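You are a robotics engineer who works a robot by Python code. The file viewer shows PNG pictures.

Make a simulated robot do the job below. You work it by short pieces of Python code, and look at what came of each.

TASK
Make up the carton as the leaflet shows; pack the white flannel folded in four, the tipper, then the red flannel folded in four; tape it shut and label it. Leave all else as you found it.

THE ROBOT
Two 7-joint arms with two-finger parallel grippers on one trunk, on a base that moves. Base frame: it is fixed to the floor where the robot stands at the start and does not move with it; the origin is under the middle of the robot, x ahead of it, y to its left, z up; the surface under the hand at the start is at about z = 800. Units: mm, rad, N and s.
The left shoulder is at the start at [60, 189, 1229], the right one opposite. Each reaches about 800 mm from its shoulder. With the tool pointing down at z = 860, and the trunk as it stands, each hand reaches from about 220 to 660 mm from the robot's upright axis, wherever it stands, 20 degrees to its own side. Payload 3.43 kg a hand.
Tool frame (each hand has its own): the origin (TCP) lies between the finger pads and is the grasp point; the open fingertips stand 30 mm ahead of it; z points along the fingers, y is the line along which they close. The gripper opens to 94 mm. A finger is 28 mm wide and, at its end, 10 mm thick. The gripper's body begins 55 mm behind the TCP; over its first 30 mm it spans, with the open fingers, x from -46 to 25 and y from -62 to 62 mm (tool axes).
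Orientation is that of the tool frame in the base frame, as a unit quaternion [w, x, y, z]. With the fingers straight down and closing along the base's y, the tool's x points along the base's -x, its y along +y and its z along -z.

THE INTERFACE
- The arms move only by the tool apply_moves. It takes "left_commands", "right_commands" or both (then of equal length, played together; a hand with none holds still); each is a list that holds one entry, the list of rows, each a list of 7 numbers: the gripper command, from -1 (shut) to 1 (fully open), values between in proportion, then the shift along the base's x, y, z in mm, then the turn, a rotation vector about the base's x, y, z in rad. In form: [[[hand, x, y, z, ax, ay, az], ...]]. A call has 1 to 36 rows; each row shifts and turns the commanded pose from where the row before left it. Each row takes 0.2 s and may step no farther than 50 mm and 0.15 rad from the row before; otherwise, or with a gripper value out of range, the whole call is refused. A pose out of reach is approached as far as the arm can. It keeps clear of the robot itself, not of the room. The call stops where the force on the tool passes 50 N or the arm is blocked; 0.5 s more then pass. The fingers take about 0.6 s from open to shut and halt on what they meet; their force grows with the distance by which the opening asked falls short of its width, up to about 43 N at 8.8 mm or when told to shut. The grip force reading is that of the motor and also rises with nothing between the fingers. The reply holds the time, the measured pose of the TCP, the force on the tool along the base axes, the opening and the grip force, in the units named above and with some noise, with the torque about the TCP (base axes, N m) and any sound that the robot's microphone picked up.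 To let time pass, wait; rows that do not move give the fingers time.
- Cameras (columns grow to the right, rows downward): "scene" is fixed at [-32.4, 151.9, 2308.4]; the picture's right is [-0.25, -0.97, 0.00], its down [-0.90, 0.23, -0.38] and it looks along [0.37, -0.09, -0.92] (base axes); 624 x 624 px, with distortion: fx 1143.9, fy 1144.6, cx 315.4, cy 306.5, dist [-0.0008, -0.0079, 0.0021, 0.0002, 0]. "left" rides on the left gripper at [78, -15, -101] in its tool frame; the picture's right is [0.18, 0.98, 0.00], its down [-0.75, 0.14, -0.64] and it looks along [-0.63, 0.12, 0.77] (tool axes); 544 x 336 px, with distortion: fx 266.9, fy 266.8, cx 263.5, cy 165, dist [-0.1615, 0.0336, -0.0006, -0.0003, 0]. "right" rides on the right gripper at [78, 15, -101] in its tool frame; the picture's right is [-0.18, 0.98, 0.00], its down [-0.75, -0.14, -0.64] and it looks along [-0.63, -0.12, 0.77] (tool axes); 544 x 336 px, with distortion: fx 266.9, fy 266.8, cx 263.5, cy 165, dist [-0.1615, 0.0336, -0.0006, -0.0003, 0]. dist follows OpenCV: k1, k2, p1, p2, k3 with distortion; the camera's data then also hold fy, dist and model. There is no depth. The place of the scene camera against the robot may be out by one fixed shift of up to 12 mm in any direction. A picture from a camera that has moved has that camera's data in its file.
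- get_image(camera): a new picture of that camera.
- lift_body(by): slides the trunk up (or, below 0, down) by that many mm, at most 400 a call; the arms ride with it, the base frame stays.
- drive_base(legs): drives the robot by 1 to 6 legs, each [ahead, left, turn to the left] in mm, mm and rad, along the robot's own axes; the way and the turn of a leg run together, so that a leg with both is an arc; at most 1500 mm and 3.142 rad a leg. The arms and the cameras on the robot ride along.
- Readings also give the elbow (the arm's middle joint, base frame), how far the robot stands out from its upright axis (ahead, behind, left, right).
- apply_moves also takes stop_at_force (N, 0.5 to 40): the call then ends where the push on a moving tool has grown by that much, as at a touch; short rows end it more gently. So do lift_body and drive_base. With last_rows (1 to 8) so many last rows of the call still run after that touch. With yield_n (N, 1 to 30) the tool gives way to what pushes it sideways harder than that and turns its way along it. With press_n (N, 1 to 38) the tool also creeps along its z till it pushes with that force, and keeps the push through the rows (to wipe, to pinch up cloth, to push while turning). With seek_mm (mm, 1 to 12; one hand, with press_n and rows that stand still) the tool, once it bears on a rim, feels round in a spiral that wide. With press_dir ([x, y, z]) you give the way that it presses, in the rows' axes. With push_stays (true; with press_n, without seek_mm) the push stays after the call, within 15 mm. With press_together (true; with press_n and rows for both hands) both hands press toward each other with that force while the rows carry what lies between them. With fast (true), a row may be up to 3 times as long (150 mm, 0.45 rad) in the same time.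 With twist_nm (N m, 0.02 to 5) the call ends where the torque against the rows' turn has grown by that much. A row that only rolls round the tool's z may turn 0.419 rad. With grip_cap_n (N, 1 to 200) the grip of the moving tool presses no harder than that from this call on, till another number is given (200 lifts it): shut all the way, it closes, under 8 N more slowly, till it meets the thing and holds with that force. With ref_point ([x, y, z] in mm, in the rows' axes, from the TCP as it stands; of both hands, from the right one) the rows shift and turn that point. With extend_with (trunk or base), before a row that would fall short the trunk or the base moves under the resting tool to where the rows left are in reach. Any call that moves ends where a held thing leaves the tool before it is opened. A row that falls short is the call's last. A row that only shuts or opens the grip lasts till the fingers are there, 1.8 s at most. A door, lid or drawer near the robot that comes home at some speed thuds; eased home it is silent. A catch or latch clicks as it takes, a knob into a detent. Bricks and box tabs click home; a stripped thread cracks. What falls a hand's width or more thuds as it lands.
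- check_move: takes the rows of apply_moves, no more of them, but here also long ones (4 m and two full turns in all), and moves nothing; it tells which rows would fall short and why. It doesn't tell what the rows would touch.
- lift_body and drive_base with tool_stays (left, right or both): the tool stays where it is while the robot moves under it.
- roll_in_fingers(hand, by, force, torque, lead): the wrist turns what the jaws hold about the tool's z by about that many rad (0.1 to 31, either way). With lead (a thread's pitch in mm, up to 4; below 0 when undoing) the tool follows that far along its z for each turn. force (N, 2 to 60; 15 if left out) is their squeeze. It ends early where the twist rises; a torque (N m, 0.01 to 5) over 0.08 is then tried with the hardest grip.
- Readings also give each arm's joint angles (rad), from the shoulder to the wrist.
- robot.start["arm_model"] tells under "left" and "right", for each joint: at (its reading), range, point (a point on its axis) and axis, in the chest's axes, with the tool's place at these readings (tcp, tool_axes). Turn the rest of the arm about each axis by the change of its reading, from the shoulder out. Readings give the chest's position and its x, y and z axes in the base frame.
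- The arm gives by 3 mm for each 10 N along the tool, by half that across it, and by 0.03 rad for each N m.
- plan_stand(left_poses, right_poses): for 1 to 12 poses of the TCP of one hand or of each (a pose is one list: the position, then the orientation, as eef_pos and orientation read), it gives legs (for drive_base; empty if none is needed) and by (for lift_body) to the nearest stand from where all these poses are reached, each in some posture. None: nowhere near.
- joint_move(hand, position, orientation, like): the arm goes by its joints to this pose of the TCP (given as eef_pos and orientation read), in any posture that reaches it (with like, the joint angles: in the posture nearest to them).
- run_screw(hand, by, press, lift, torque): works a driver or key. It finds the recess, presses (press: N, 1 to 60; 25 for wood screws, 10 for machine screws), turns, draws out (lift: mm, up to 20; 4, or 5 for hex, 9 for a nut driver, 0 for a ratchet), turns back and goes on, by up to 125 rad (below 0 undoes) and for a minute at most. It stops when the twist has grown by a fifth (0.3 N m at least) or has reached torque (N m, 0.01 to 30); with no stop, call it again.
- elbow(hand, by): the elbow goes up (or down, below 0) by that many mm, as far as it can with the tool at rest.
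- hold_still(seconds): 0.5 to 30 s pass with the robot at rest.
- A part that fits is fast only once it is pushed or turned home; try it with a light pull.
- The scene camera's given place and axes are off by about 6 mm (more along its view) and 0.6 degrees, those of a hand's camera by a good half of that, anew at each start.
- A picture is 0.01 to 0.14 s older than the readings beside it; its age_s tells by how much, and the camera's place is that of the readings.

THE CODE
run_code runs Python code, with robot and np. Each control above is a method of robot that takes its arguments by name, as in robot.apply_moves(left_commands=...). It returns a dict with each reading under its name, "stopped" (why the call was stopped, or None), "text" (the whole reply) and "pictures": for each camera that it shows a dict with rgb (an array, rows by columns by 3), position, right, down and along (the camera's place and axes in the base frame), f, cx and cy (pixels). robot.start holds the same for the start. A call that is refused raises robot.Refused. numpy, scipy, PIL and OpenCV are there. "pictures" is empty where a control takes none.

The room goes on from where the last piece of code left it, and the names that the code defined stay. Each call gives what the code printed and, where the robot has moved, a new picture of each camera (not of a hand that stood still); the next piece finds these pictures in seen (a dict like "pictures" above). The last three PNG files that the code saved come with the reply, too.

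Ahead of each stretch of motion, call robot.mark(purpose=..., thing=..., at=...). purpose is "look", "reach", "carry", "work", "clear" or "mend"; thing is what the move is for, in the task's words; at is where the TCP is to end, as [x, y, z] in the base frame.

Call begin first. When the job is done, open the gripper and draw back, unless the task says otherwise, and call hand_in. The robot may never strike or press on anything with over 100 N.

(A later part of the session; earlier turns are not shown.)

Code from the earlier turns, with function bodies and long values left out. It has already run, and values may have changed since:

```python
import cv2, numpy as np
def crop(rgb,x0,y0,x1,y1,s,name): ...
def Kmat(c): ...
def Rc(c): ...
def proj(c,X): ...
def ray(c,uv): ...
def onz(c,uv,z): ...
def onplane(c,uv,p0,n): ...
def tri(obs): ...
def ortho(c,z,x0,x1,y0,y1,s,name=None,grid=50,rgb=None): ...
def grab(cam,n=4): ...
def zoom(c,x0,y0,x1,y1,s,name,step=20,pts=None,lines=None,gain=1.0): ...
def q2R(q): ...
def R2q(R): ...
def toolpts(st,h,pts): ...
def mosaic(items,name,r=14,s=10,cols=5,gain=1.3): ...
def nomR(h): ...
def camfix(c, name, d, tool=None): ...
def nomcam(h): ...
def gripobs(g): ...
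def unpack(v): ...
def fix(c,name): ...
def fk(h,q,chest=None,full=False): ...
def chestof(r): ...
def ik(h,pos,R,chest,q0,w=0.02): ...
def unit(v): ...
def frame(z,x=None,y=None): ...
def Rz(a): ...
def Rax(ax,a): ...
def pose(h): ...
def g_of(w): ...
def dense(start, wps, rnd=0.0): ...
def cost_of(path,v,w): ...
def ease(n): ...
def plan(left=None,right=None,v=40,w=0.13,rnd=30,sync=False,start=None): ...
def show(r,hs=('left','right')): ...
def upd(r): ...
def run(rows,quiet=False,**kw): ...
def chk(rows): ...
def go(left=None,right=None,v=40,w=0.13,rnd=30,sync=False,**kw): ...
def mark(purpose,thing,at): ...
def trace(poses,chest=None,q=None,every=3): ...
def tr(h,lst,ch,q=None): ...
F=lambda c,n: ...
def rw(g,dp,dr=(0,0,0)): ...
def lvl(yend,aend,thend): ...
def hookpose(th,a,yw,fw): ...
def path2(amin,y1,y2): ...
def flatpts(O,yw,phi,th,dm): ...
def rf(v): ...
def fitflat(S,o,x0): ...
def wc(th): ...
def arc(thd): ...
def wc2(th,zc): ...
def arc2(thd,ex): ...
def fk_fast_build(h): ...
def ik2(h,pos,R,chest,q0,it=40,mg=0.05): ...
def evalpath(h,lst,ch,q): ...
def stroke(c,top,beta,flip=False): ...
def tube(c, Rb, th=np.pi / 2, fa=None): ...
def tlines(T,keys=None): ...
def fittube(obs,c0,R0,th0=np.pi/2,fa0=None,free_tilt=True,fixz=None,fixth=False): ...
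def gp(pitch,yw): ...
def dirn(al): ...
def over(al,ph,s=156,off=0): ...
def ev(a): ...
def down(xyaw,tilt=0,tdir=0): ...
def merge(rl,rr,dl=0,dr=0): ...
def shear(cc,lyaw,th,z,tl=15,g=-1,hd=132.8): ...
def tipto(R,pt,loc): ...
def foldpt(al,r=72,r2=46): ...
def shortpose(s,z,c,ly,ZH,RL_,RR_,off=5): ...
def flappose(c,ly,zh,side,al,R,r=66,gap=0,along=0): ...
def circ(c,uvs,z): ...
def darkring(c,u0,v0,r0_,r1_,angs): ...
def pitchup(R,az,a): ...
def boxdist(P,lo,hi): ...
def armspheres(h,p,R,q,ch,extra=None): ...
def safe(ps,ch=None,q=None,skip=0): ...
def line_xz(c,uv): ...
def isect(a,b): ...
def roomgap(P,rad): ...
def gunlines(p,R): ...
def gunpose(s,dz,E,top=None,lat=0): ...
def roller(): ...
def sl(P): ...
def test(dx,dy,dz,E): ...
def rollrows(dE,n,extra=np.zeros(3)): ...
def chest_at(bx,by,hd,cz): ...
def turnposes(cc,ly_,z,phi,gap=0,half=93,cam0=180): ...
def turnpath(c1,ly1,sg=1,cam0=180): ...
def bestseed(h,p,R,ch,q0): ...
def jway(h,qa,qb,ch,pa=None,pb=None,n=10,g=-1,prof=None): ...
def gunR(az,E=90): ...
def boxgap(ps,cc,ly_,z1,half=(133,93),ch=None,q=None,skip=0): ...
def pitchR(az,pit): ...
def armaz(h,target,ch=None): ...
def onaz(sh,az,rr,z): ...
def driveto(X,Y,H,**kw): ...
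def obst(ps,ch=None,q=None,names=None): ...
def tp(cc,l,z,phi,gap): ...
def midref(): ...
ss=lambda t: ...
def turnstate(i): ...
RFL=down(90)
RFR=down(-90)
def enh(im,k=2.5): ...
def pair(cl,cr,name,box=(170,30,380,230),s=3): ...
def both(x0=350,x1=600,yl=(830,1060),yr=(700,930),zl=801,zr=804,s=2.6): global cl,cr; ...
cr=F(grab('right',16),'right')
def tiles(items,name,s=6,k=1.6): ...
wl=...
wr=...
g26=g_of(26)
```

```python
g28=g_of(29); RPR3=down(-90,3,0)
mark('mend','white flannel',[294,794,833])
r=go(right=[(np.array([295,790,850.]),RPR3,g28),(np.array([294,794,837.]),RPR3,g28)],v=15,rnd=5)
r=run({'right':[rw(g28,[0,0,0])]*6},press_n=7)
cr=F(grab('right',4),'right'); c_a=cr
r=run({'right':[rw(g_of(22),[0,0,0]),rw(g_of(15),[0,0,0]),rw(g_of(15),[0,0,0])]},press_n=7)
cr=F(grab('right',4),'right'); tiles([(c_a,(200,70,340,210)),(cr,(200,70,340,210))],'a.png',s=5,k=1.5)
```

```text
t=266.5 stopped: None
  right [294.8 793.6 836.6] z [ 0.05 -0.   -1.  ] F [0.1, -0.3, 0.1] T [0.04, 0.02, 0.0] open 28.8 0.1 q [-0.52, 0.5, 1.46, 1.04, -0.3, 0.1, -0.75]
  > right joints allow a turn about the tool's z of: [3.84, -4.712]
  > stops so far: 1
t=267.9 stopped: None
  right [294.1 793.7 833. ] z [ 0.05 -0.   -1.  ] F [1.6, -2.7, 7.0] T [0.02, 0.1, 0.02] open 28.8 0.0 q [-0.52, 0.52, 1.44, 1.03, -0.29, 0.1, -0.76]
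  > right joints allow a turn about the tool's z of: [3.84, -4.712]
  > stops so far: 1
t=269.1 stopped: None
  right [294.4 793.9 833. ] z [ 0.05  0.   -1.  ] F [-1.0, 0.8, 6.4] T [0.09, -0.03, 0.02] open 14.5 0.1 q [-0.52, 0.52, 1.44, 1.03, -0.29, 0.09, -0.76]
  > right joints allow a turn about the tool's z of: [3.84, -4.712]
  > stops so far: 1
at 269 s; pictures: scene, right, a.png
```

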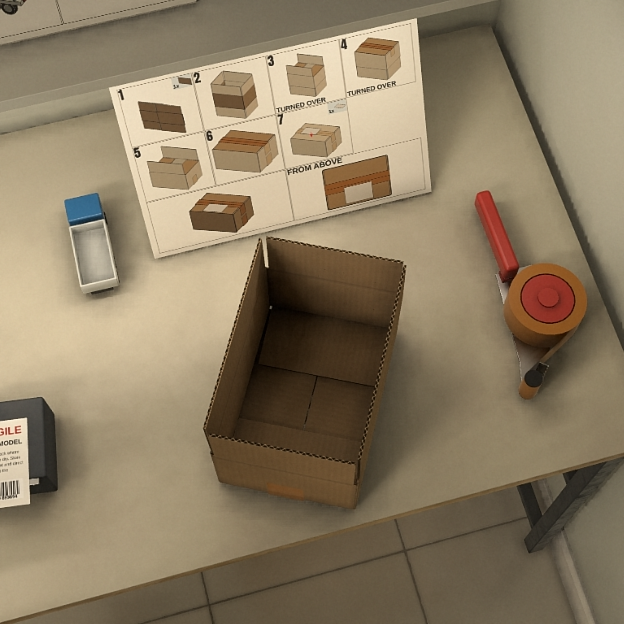

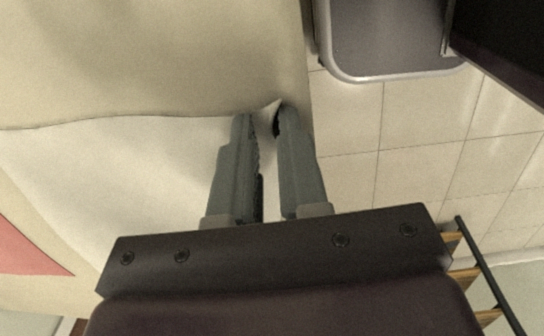

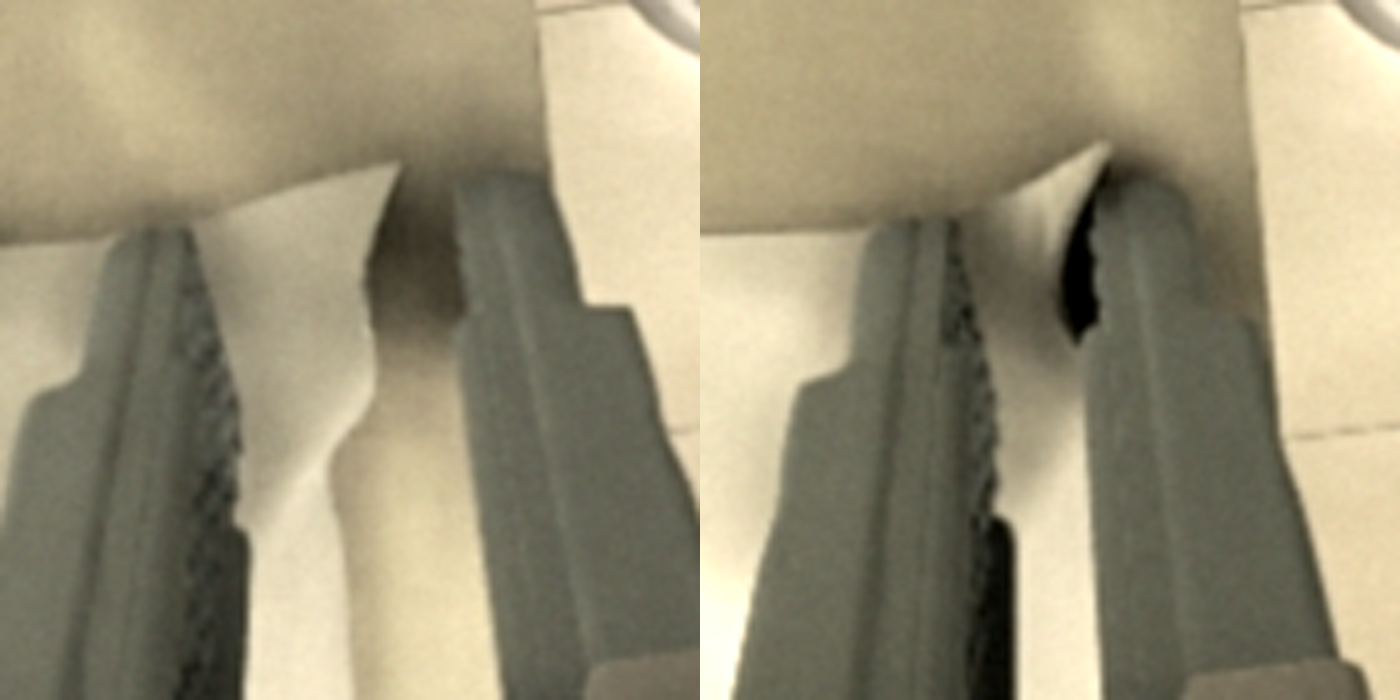

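```python
r=run({'right':[rw(g_of(8),[0,0,0]),rw(-1,[0,0,0]),rw(-1,[0,0,0])]},press_n=6)
cr=F(grab('right',4),'right'); c_a=cr
pl,_=pose('left'); pr,_=pose('right')
mark('work','white flannel (first fold)',[500,785,845])
r=go([(pl+[3,3,12],RFL,-1),(np.array([345,994,885.]),RFL,-1)],[(pr+[6,-3,18],RFR,-1),(np.array([335,786,888.]),RFR,-1)],v=18,sync=True)
both(260,550,(830,1060),(700,930),s=2.4); tiles([(c_a,(200,70,340,210)),(cr,(200,70,340,210))],'c.png',s=5,k=1.5)
```

```text
t=270.5 stopped: None
  right [294.8 794.  833.3] z [ 0.06  0.   -1.  ] F [-0.4, 0.2, 5.2] T [0.02, -0.01, 0.0] open 2.0 28.3 q [-0.52, 0.52, 1.45, 1.03, -0.3, 0.09, -0.76]
  > right joints allow a turn about the tool's z of: [3.84, -4.712]
  > stops so far: 1
t=271.9 stopped: None
  left [345.2 993.  885.1] z [ 0.  0. -1.] F [0.2, -3.0, -0.4] T [-0.18, 0.08, 0.0] open 1.8 43.0 q [-0.12, 0.47, 1.21, 1.27, 0.0, 0.19, -1.46]
  right [334.7 786.1 886.7] z [-0.    0.01 -1.  ] F [0.2, 3.2, -0.4] T [0.09, -0.05, -0.01] open 2.0 28.4 q [-0.41, 0.54, 1.1, 1.31, 0.03, 0.2, -1.18]
  > left joints allow a turn about the tool's z of: [1.571, -4.363]
  > right joints allow a turn about the tool's z of: [4.189, -1.745]
  > stops so far: 1
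at 272 s; pictures: scene, right, left, b.png, a.png, c.png
```

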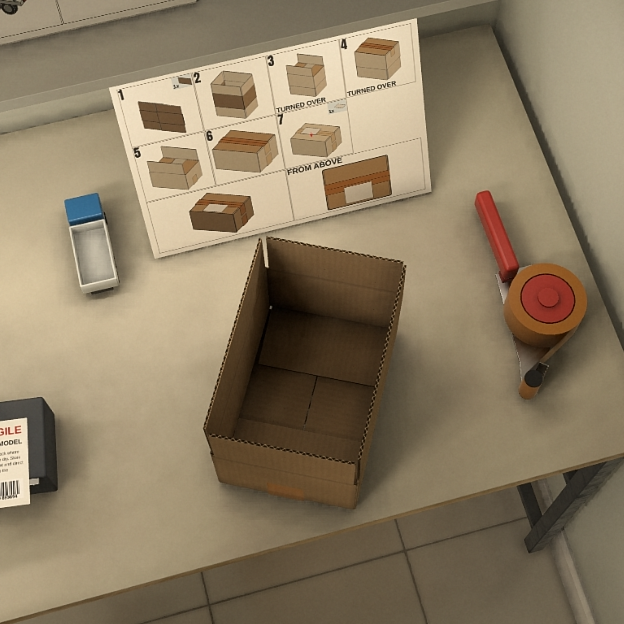

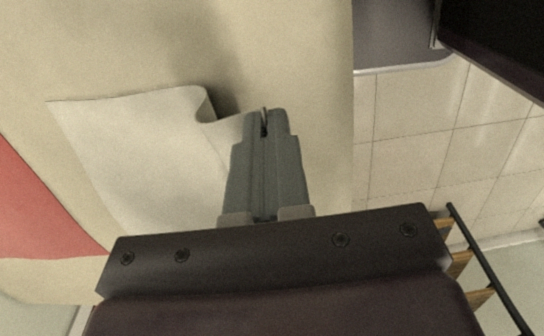

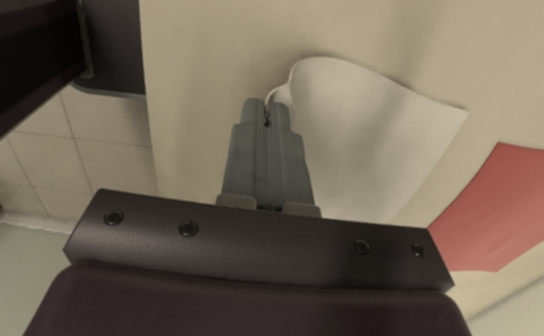

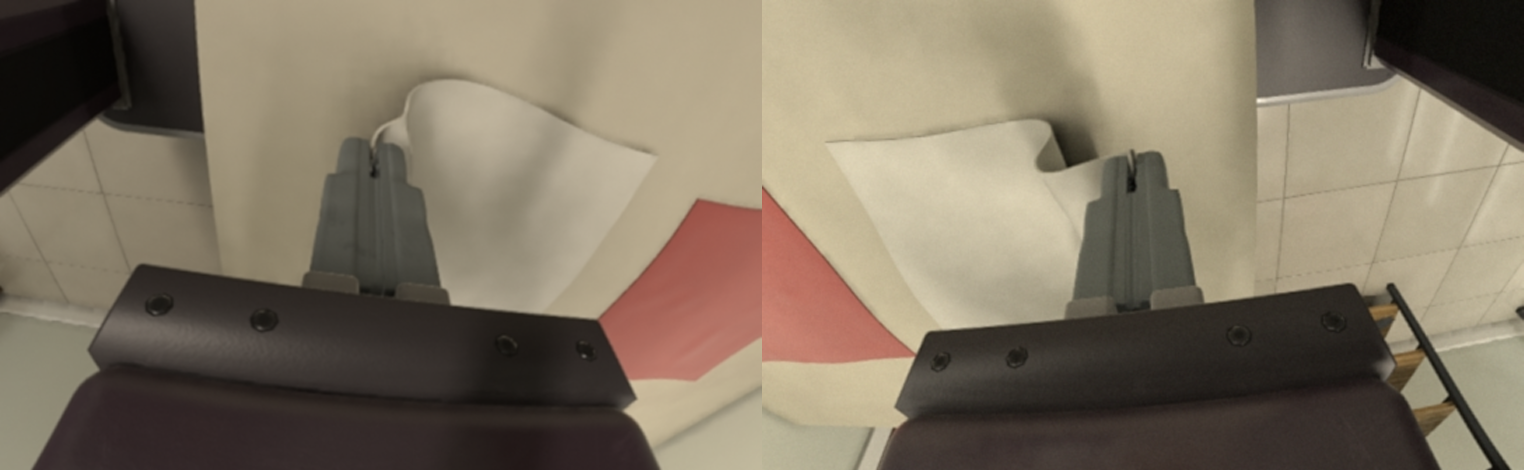

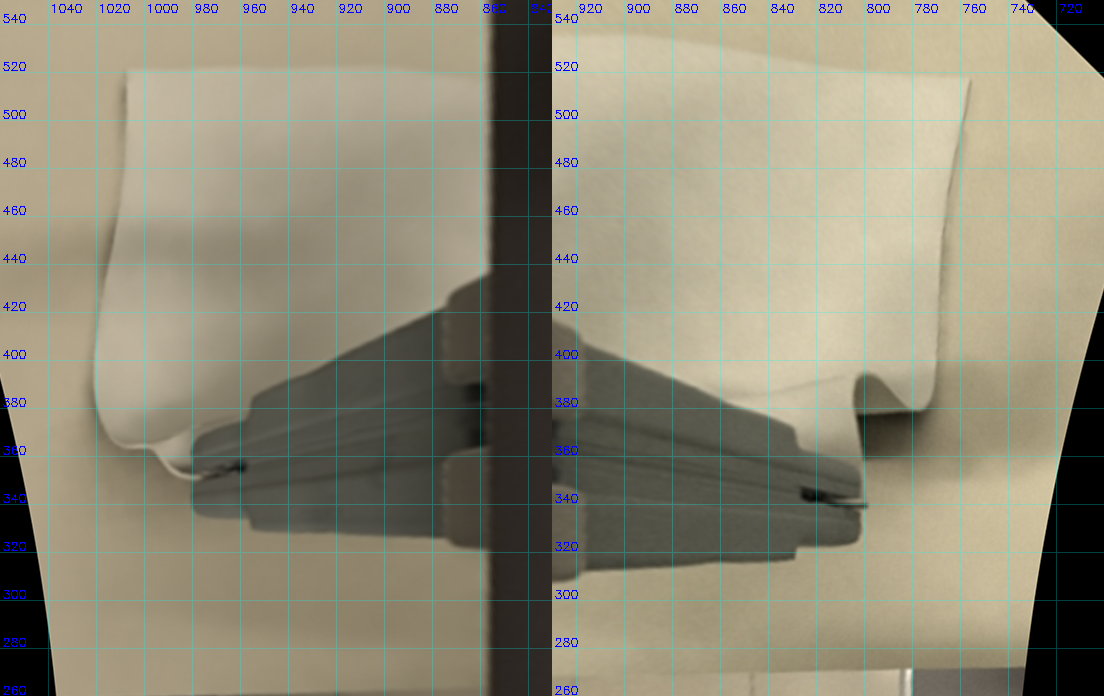

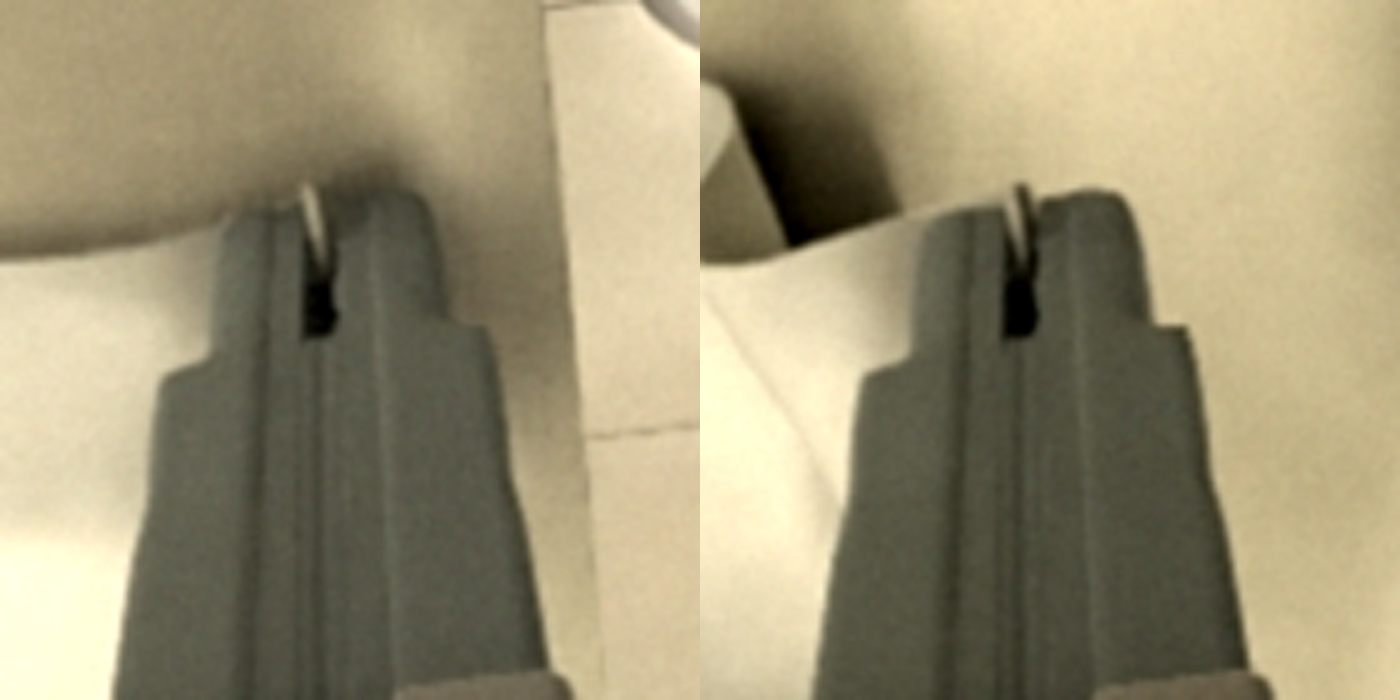

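```python
wl=[(np.array([372,991,908.]),RFL,-1),(np.array([410,987,912.]),RFL,-1),(np.array([455,984,884.]),RFL,-1),(np.array([487,983,848.]),RFL,-1)]
wr=[(np.array([366,788,912.]),RFR,-1),(np.array([407,784,917.]),RFR,-1),(np.array([453,781,888.]),RFR,-1),(np.array([485,780,851.]),RFR,-1)]
r=go(wl,wr,v=18,sync=True,rnd=15); both(340,590)
```

```text
t=274.9 stopped: None
  left [486.4 984.1 847.5] z [-0.  0. -1.] F [-0.2, -0.5, -0.2] T [-0.15, 0.0, 0.01] open 1.8 43.1 q [-0.11, 1.03, 0.79, 0.76, -0.0, 0.55, -1.47]
  right [484.8 779.3 850.2] z [ 0. -0. -1.] F [0.2, 1.1, 0.0] T [0.04, 0.0, -0.01] open 2.0 28.0 q [-0.27, 1.08, 0.7, 0.79, -0.0, 0.56, -1.28]
  > left joints allow a turn about the tool's z of: [1.396, -4.363]
  > right joints allow a turn about the tool's z of: [4.189, -1.571]
  > stops so far: 1
at 275 s; pictures: scene, right, left, b.png, a.png
```

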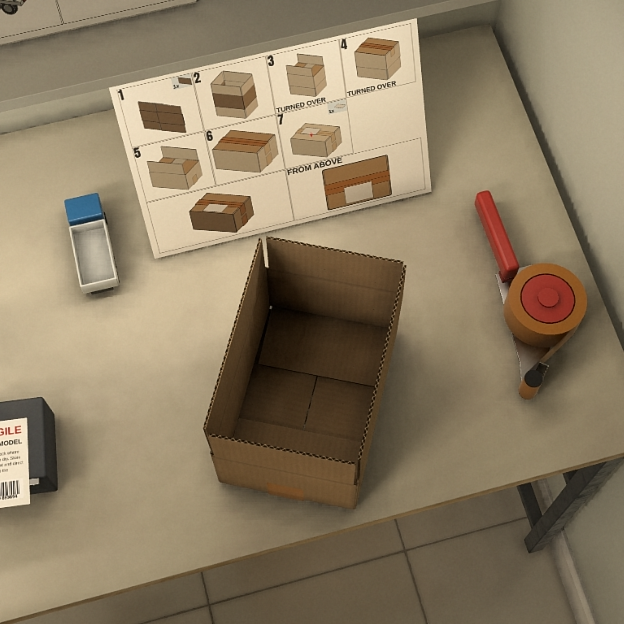

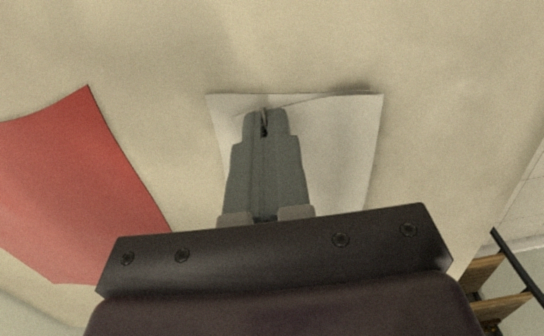

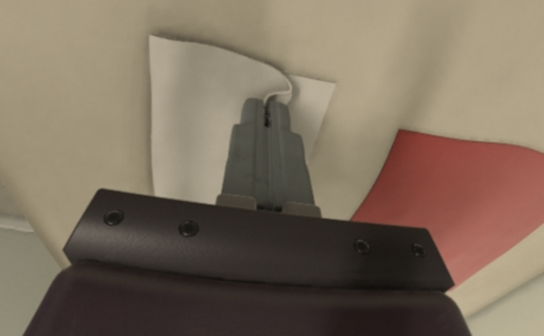

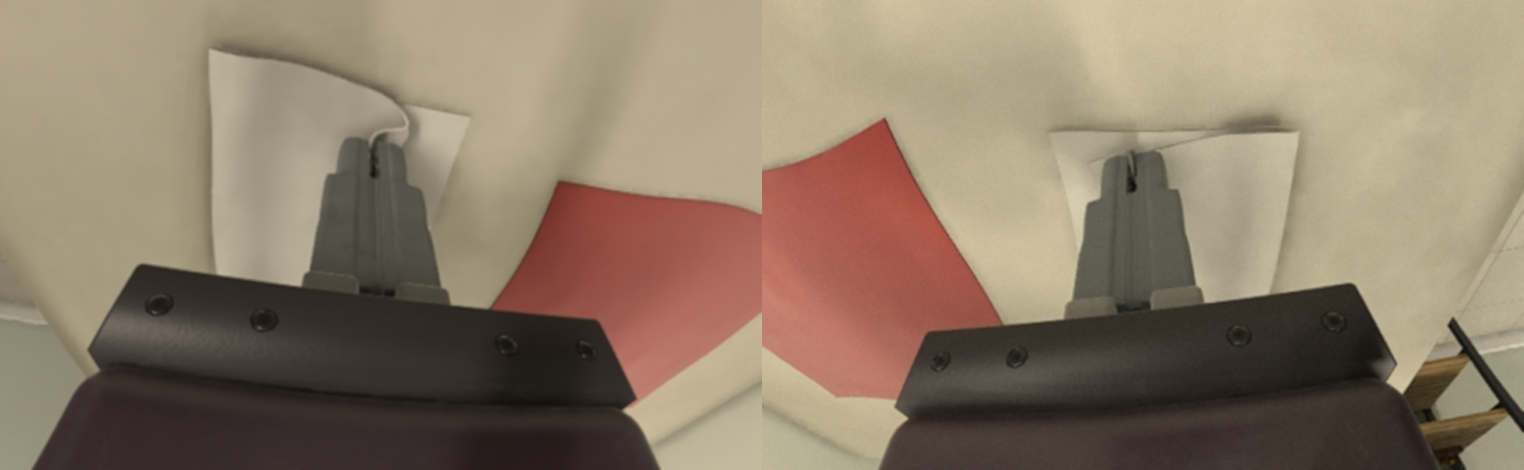

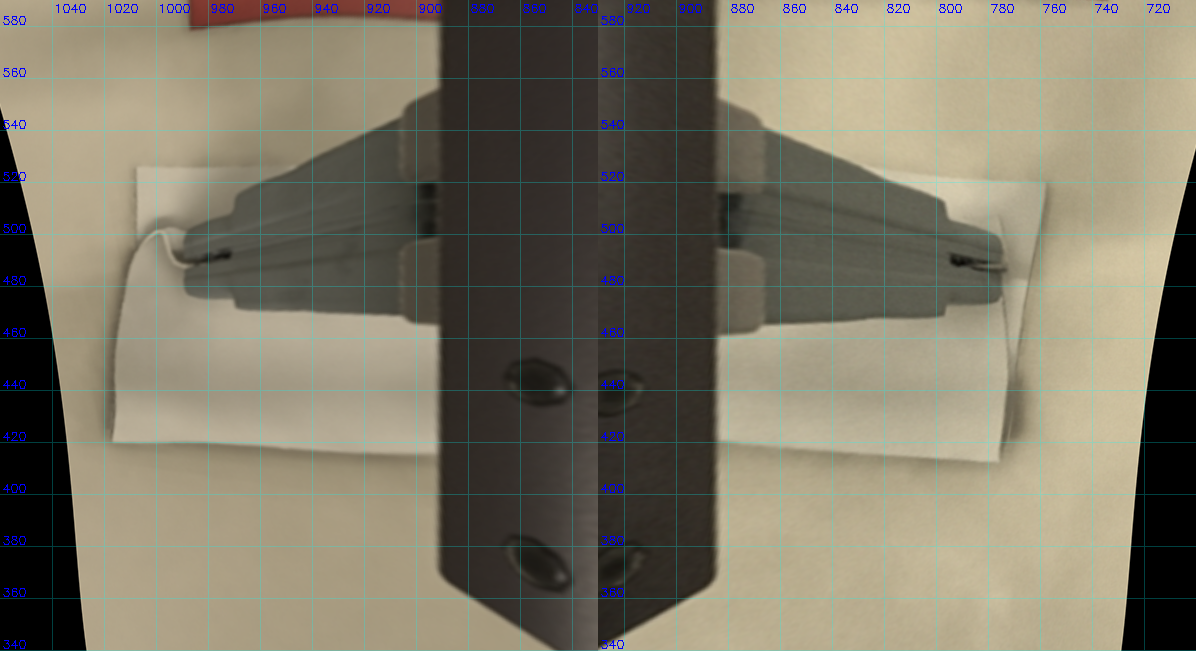

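```python
RL2=down(90,12,180); RR2=down(-90,12,180)
wl=[(tipto(RL2,[505,982,812],[0,0,30]),RL2,-1)]; wr=[(tipto(RR2,[505,779,815],[0,0,30]),RR2,-1)]
rows,ps=plan(wl,wr,v=12,w=0.08); chk(rows); r=run(rows)
mark('clear','white flannel',[525,779,880])
g36=g_of(30)
rr=[rw(g36,[0,0,0]),rw(g36,[4,0,1]),rw(g36,[10,0,2]),rw(g36,[8,0,6]),rw(g36,[0,0,25])]
r=run({'left':rr,'right':rr}); both(360,610)
```

```text
4 rows: every row is in reach
t=276.2 stopped: None
  left [511.7 982.  841.9] z [-0.21  0.01 -0.98] F [0.5, -0.2, 0.1] T [-0.14, 0.07, 0.03] open 1.8 43.3 q [-0.1, 1.46, 0.26, 0.66, 0.02, 0.96, -1.49]
  right [509.8 779.1 845. ] z [-0.2  -0.   -0.98] F [-0.1, 1.0, 0.2] T [0.0, -0.02, 0.0] open 2.0 28.0 q [-0.24, 1.56, 0.06, 0.77, 0.06, 0.95, -1.36]
  > left joints allow a turn about the tool's z of: [1.396, -4.363]
  > right joints allow a turn about the tool's z of: [4.363, -1.571]
  > stops so far: 1
t=278.3 stopped: None
  left [519.5 982.2 843.4] z [-0.21  0.   -0.98] F [0.4, 0.5, -0.8] T [-0.07, 0.09, 0.01] open 29.8 0.1 q [-0.1, 1.54, 0.08, 0.76, 0.02, 0.97, -1.49]
  right [513.3 779.3 845.1] z [-0.2  -0.   -0.98] F [-0.1, -0.1, 0.1] T [0.0, 0.0, 0.01] open 30.0 0.1 q [-0.24, 1.55, 0.06, 0.75, 0.05, 0.97, -1.36]
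  > left hand out of reach, approached as far as the arm can: row 3 (row 3: joint 6 at its end (1 is at the shoulder); short by 7.0 mm and 0.0 rad)
  > right hand out of reach, approached as far as the arm can: row 3 (row 3: joint 6 at its end (1 is at the shoulder); short by 11.0 mm and 0.0 rad)
  > left joints allow a turn about the tool's z of: [1.396, -4.363]
  > right joints allow a turn about the tool's z of: [4.363, -1.571]
  > stops so far: 1
at 278 s; pictures: scene, right, left, b.png, a.png
```

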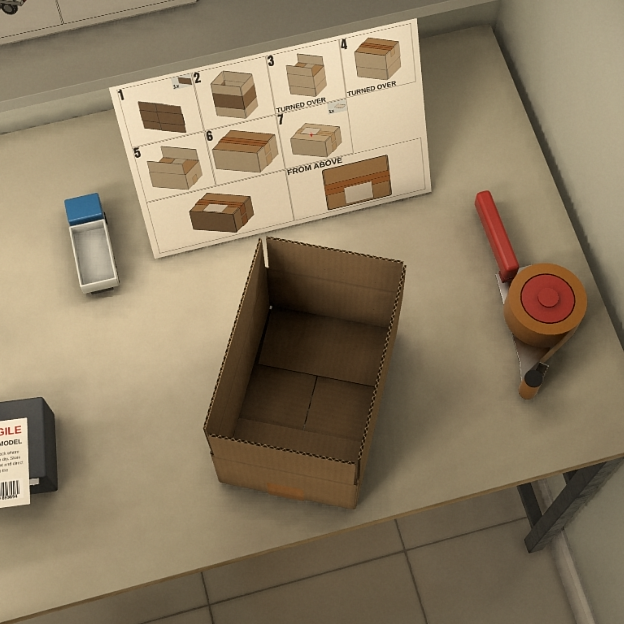

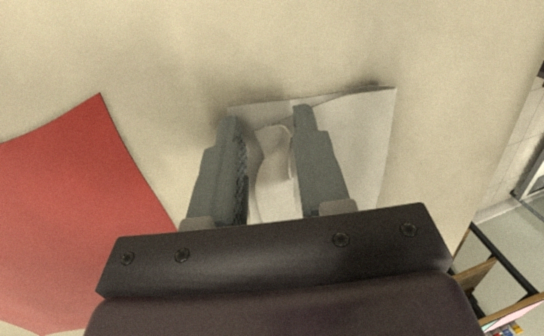

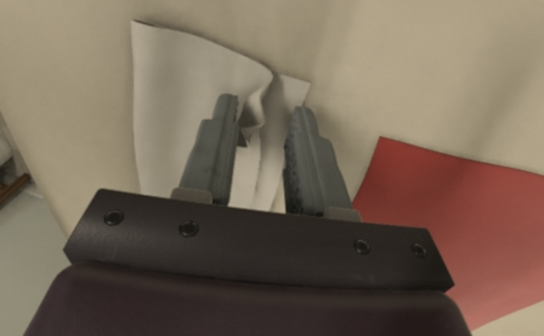

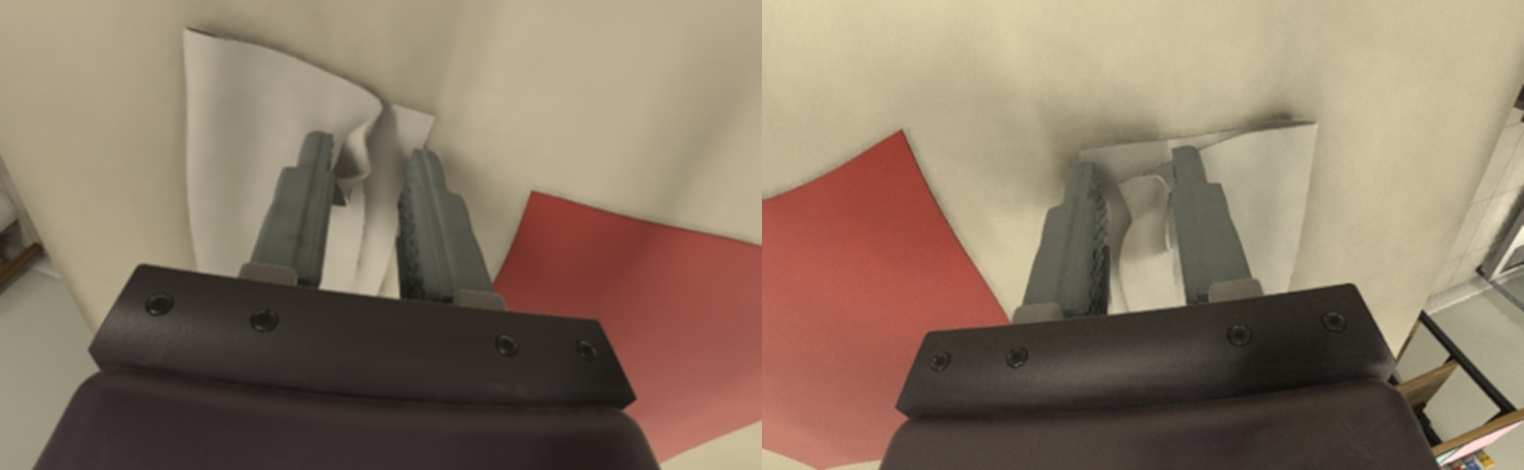

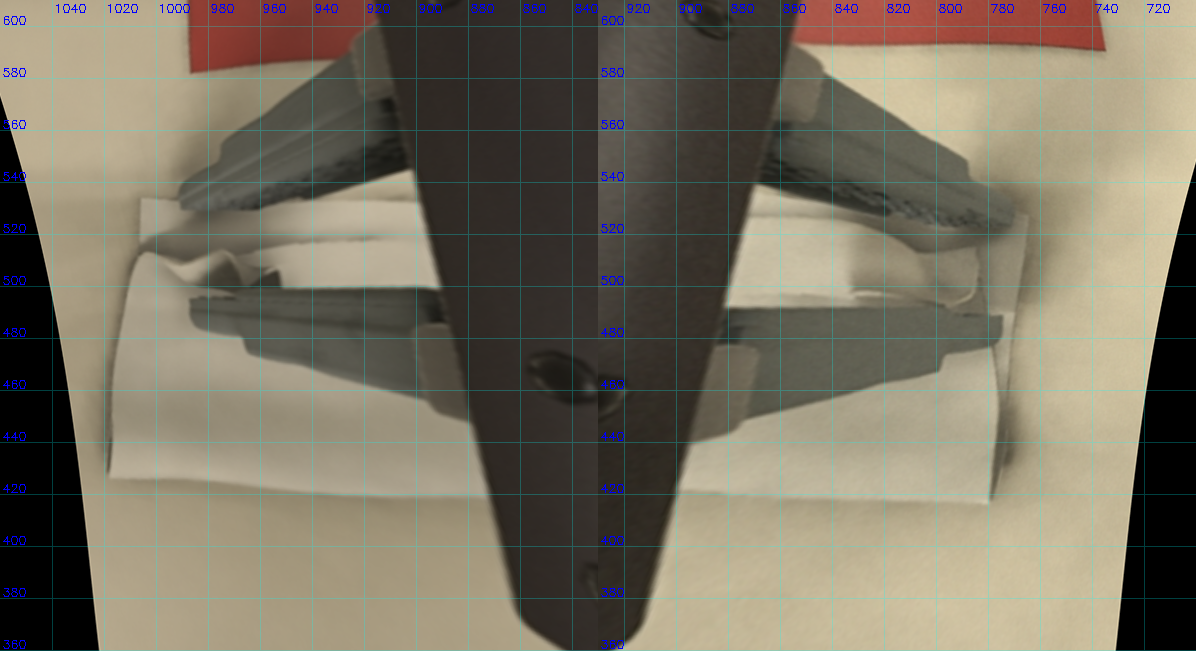

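```python
mark('work','white flannel (first fold)',[552,779,848])
wl=[(np.array([535,982,842.]),RFL,g36),(np.array([556,982,845.]),RFL,g36),(np.array([556,985,880.]),RFL,g36)]
wr=[(np.array([530,779,845.]),RFR,g36),(np.array([551,779,848.]),RFR,g36),(np.array([551,776,883.]),RFR,g36)]
rows,ps=plan(wl,wr,v=12,w=0.08,sync=True,rnd=8); ck=chk(rows)
if 'every row' in ck['text']:
    r=run(rows); both(360,610)
```

```text
9 rows: every row is in reach
t=280.5 stopped: None
  left [555.7 984.3 880.3] z [-0. -0. -1.] F [0.8, 0.3, -0.6] T [-0.05, 0.12, 0.01] open 29.8 0.0 q [-0.09, 1.34, 0.16, 0.92, 0.0, 0.72, -1.49]
  right [550.9 775.5 883.9] z [ 0.  0. -1.] F [0.2, -0.5, -0.2] T [0.06, 0.03, -0.01] open 30.0 0.0 q [-0.23, 1.36, 0.14, 0.9, -0.0, 0.74, -1.34]
  > left joints allow a turn about the tool's z of: [1.396, -4.363]
  > right joints allow a turn about the tool's z of: [4.363, -1.571]
  > stops so far: 1
at 281 s; pictures: scene, right, left, b.png, a.png
```

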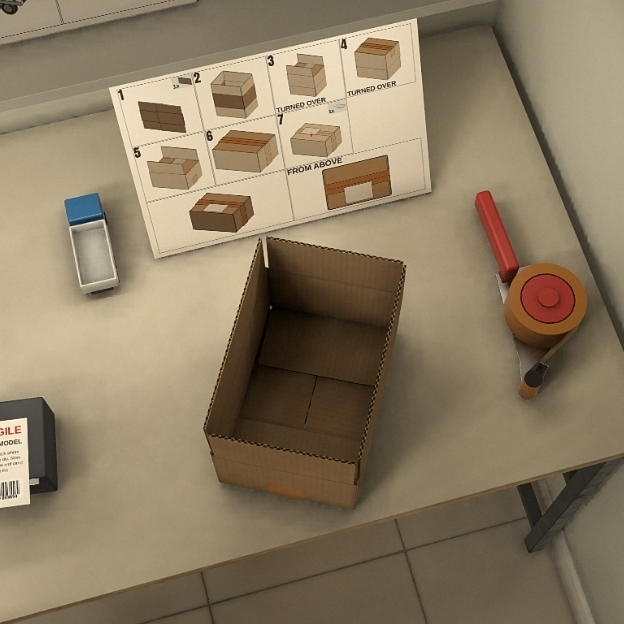

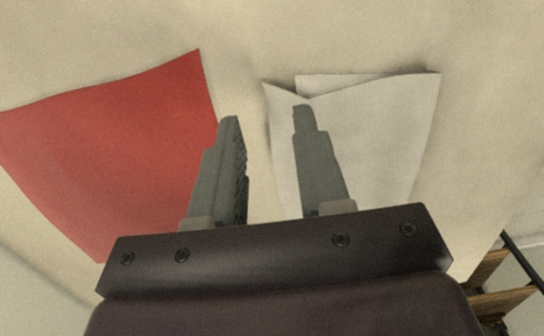

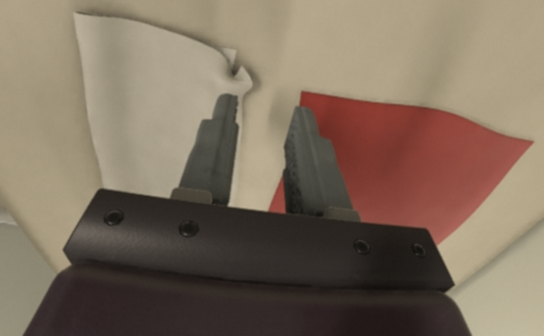

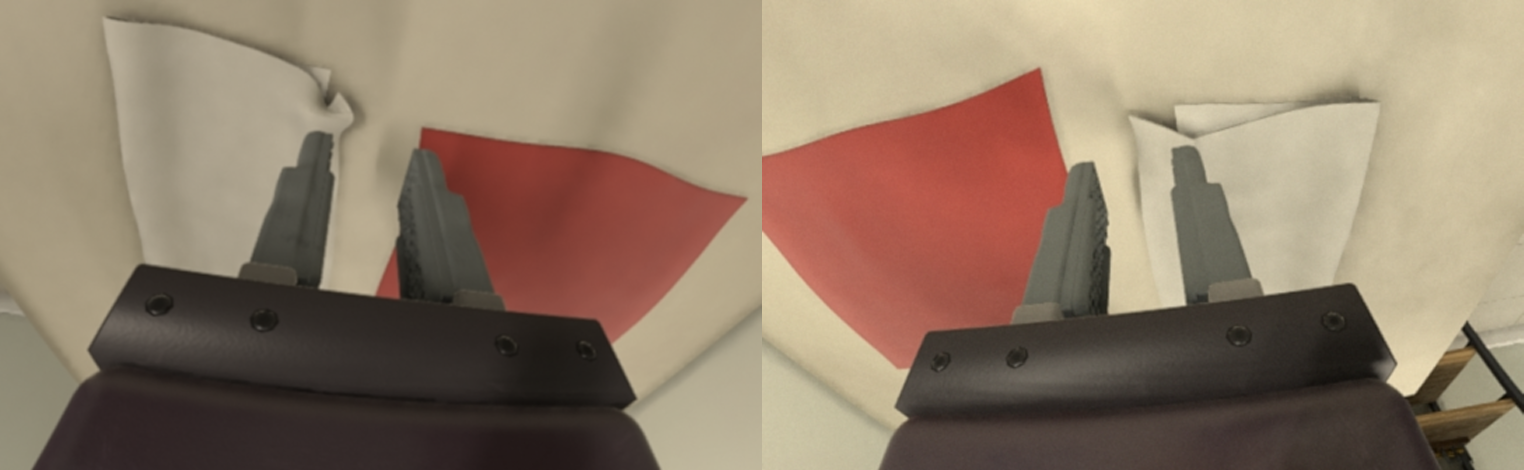

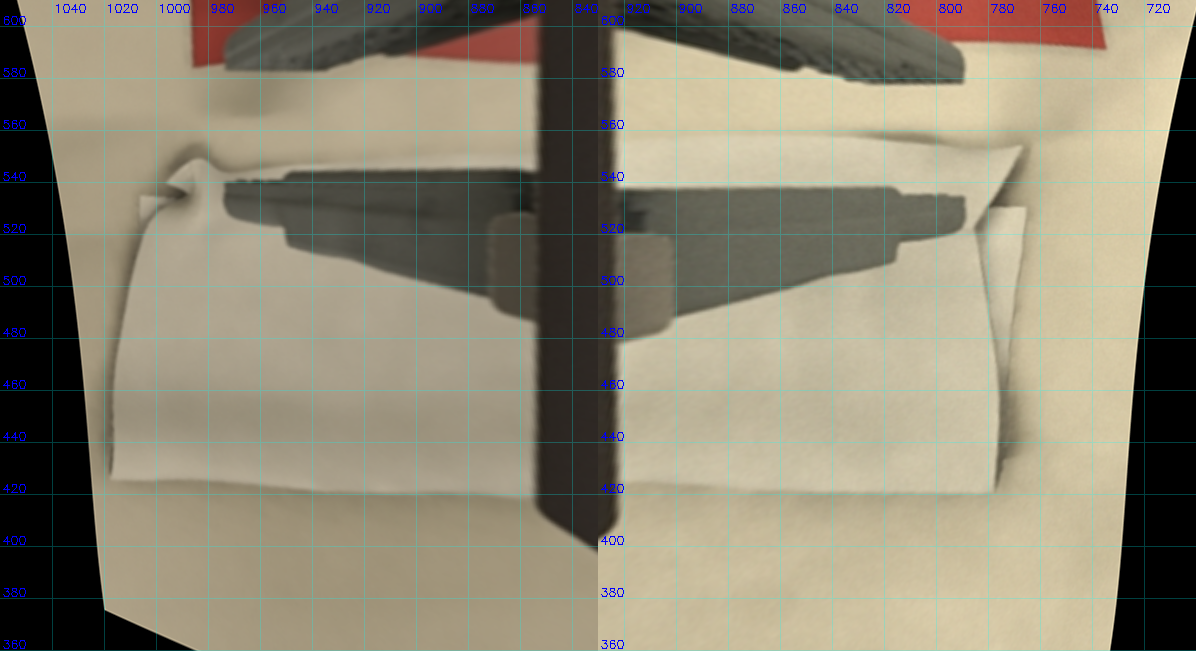

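```python
g30=g_of(32)
RL5=down(180,0,-90)
wl=[(np.array([520,1000,890.]),down(135),g30),(np.array([484,1003,868.]),RL5,g30)]
wr=[(np.array([520,720,950.]),RFR,g30),(np.array([470,610,1000.]),RFR,g30)]
rows,ps=plan(wl,wr,v=35,w=0.14); ck=chk(rows); safe(ps)
mark('reach','white flannel (second fold)',[484,1003,835])
r=run(rows); both(380,600,(880,1080),(720,1040),s=2.6)
```

```text
13 rows: every row is in reach
gaps {('left', 'table'): (35, 12), ('right', 'table'): (58, 0), 'arms': (115, 0)}
t=284.2 stopped: None
  left [ 483.7 1002.2  867.5] z [-0.01  0.   -1.  ] F [0.8, -0.2, -0.4] T [0.03, 0.12, 0.02] open 32.8 0.1 q [-0.07, 1.14, 0.36, 1.21, -0.01, 0.44, 0.07]
  right [ 470.2  611.1 1000.3] z [ 0.01 -0.   -1.  ] F [0.0, -0.1, -0.3] T [0.02, 0.0, 0.01] open 33.0 0.0 q [0.1, 0.74, 0.35, 1.52, 0.0, 0.52, -1.66]
  > left joints allow a turn about the tool's z of: [2.967, -2.793]
  > right joints allow a turn about the tool's z of: [4.538, -1.222]
  > stops so far: 1
at 284 s; pictures: scene, right, left, b.png, a.png
```

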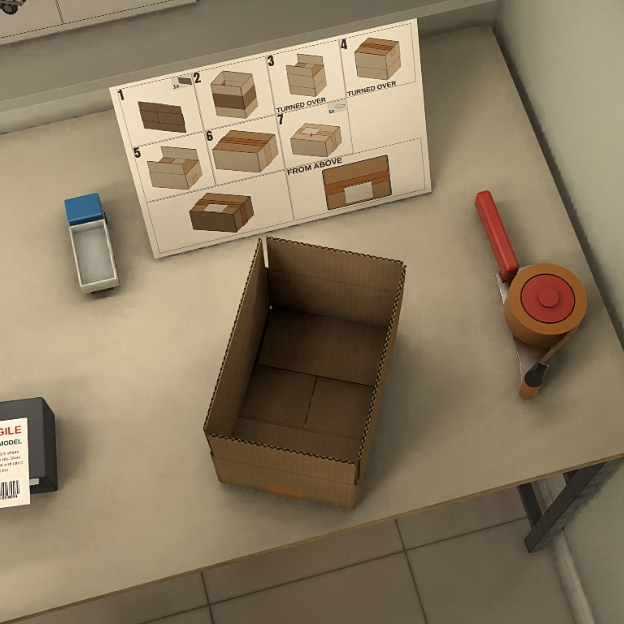

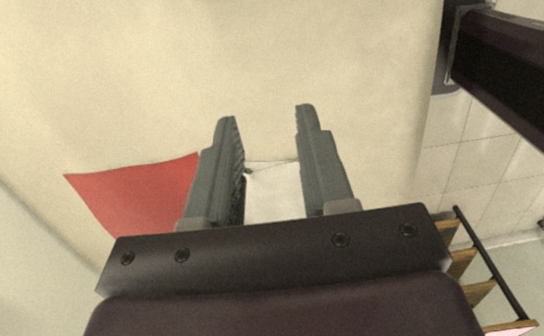

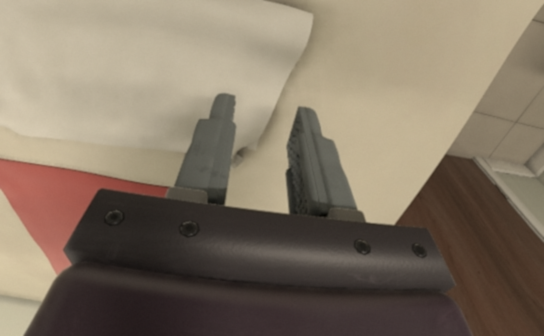

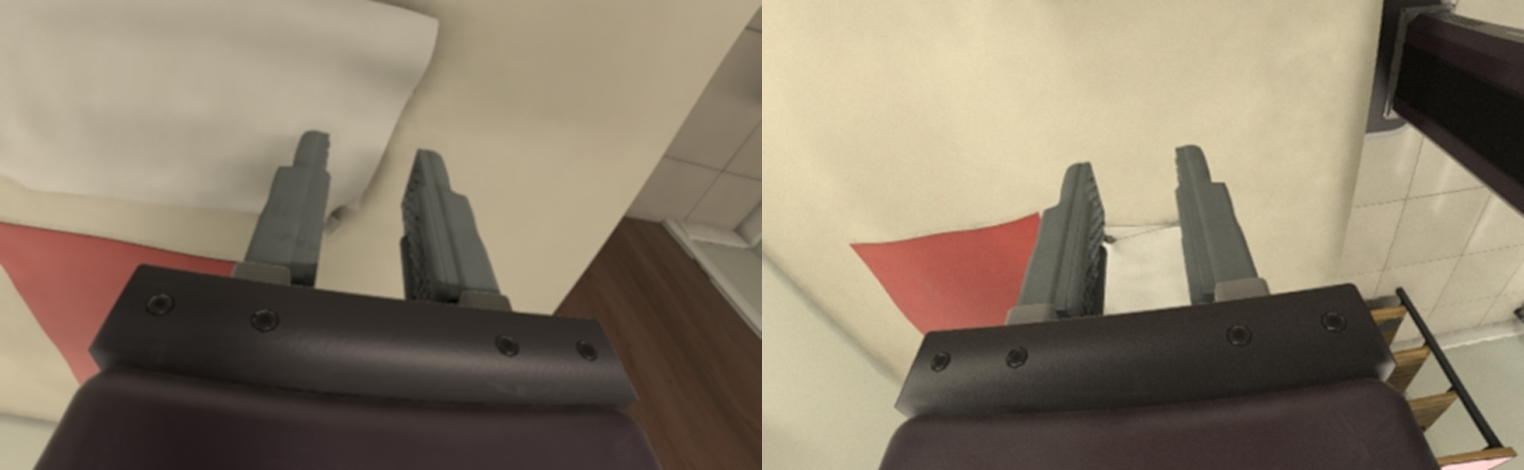

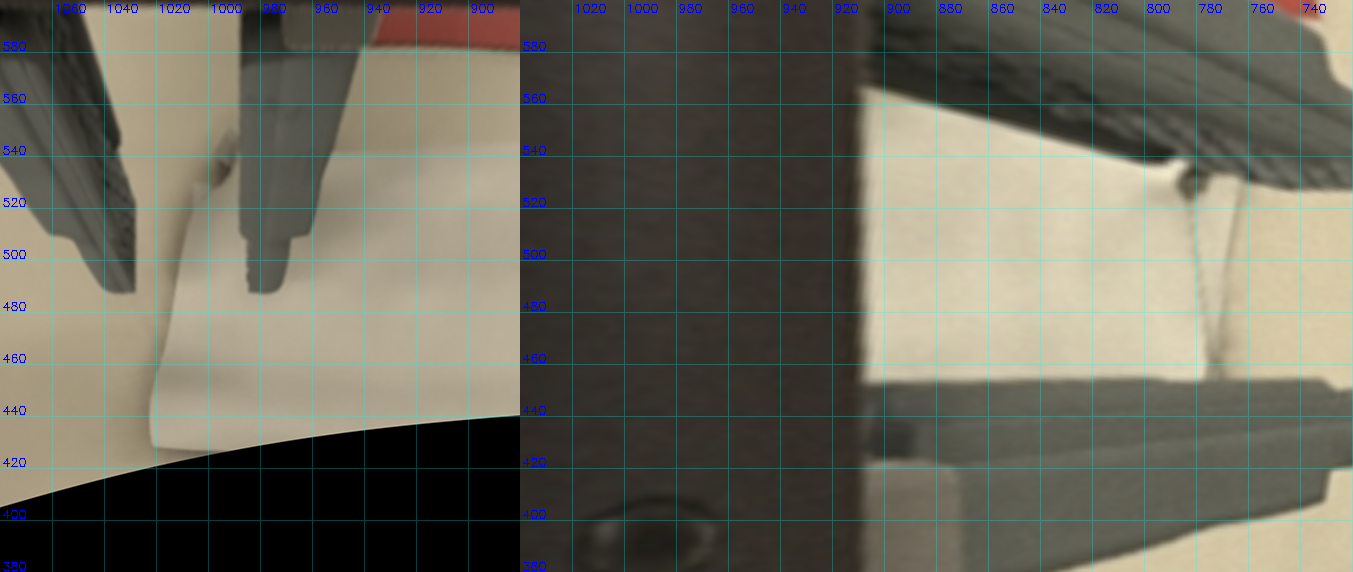

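```python
g36=g_of(36); RP=down(176,4,-94)
mark('reach','white flannel (second fold)',[483,1005,831])
r=go([(tipto(RP,[483,1003,805],[0,0,30]),RP,g36)],v=18)
r=run({'left':[rw(g36,[0,0,0])]*6},press_n=7)
c_a=F(grab('left',4),'left')
mark('work','white flannel (second fold)',pose('left')[0])
r=run({'left':[rw(g_of(x),[0,0,0]) for x in (29,22,15,15)]},press_n=7)
c_b=F(grab('left',4),'left'); tiles([(c_a,(190,20,350,200)),(c_b,(190,20,350,200))],'a.png',s=4,k=1.5)
```

```text
t=285.5 stopped: None
  left [ 482.9 1005.7  834.8] z [-0.   -0.07 -1.  ] F [0.4, 0.3, -0.9] T [-0.05, 0.06, 0.0] open 35.8 0.1 q [-0.03, 1.23, 0.37, 1.13, 0.18, 0.41, -0.22]
  > left joints allow a turn about the tool's z of: [2.793, -3.142]
  > stops so far: 1
t=286.9 stopped: None
  left [ 483.6 1004.4  827.9] z [-0.   -0.06 -1.  ] F [0.1, 1.9, 7.1] T [0.22, 0.24, 0.02] open 36.0 0.2 q [-0.03, 1.26, 0.36, 1.1, 0.16, 0.42, -0.19]
  > left joints allow a turn about the tool's z of: [2.793, -3.142]
  > stops so far: 1
t=288.5 stopped: None
  left [ 484.  1004.6  827.9] z [-0.   -0.07 -1.  ] F [0.6, 2.0, 6.1] T [-0.05, 0.08, 0.0] open 15.2 3.6 q [-0.03, 1.26, 0.36, 1.1, 0.18, 0.42, -0.22]
  > left joints allow a turn about the tool's z of: [2.793, -3.142]
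  > stops so far: 1
at 289 s; pictures: scene, left, a.png
```

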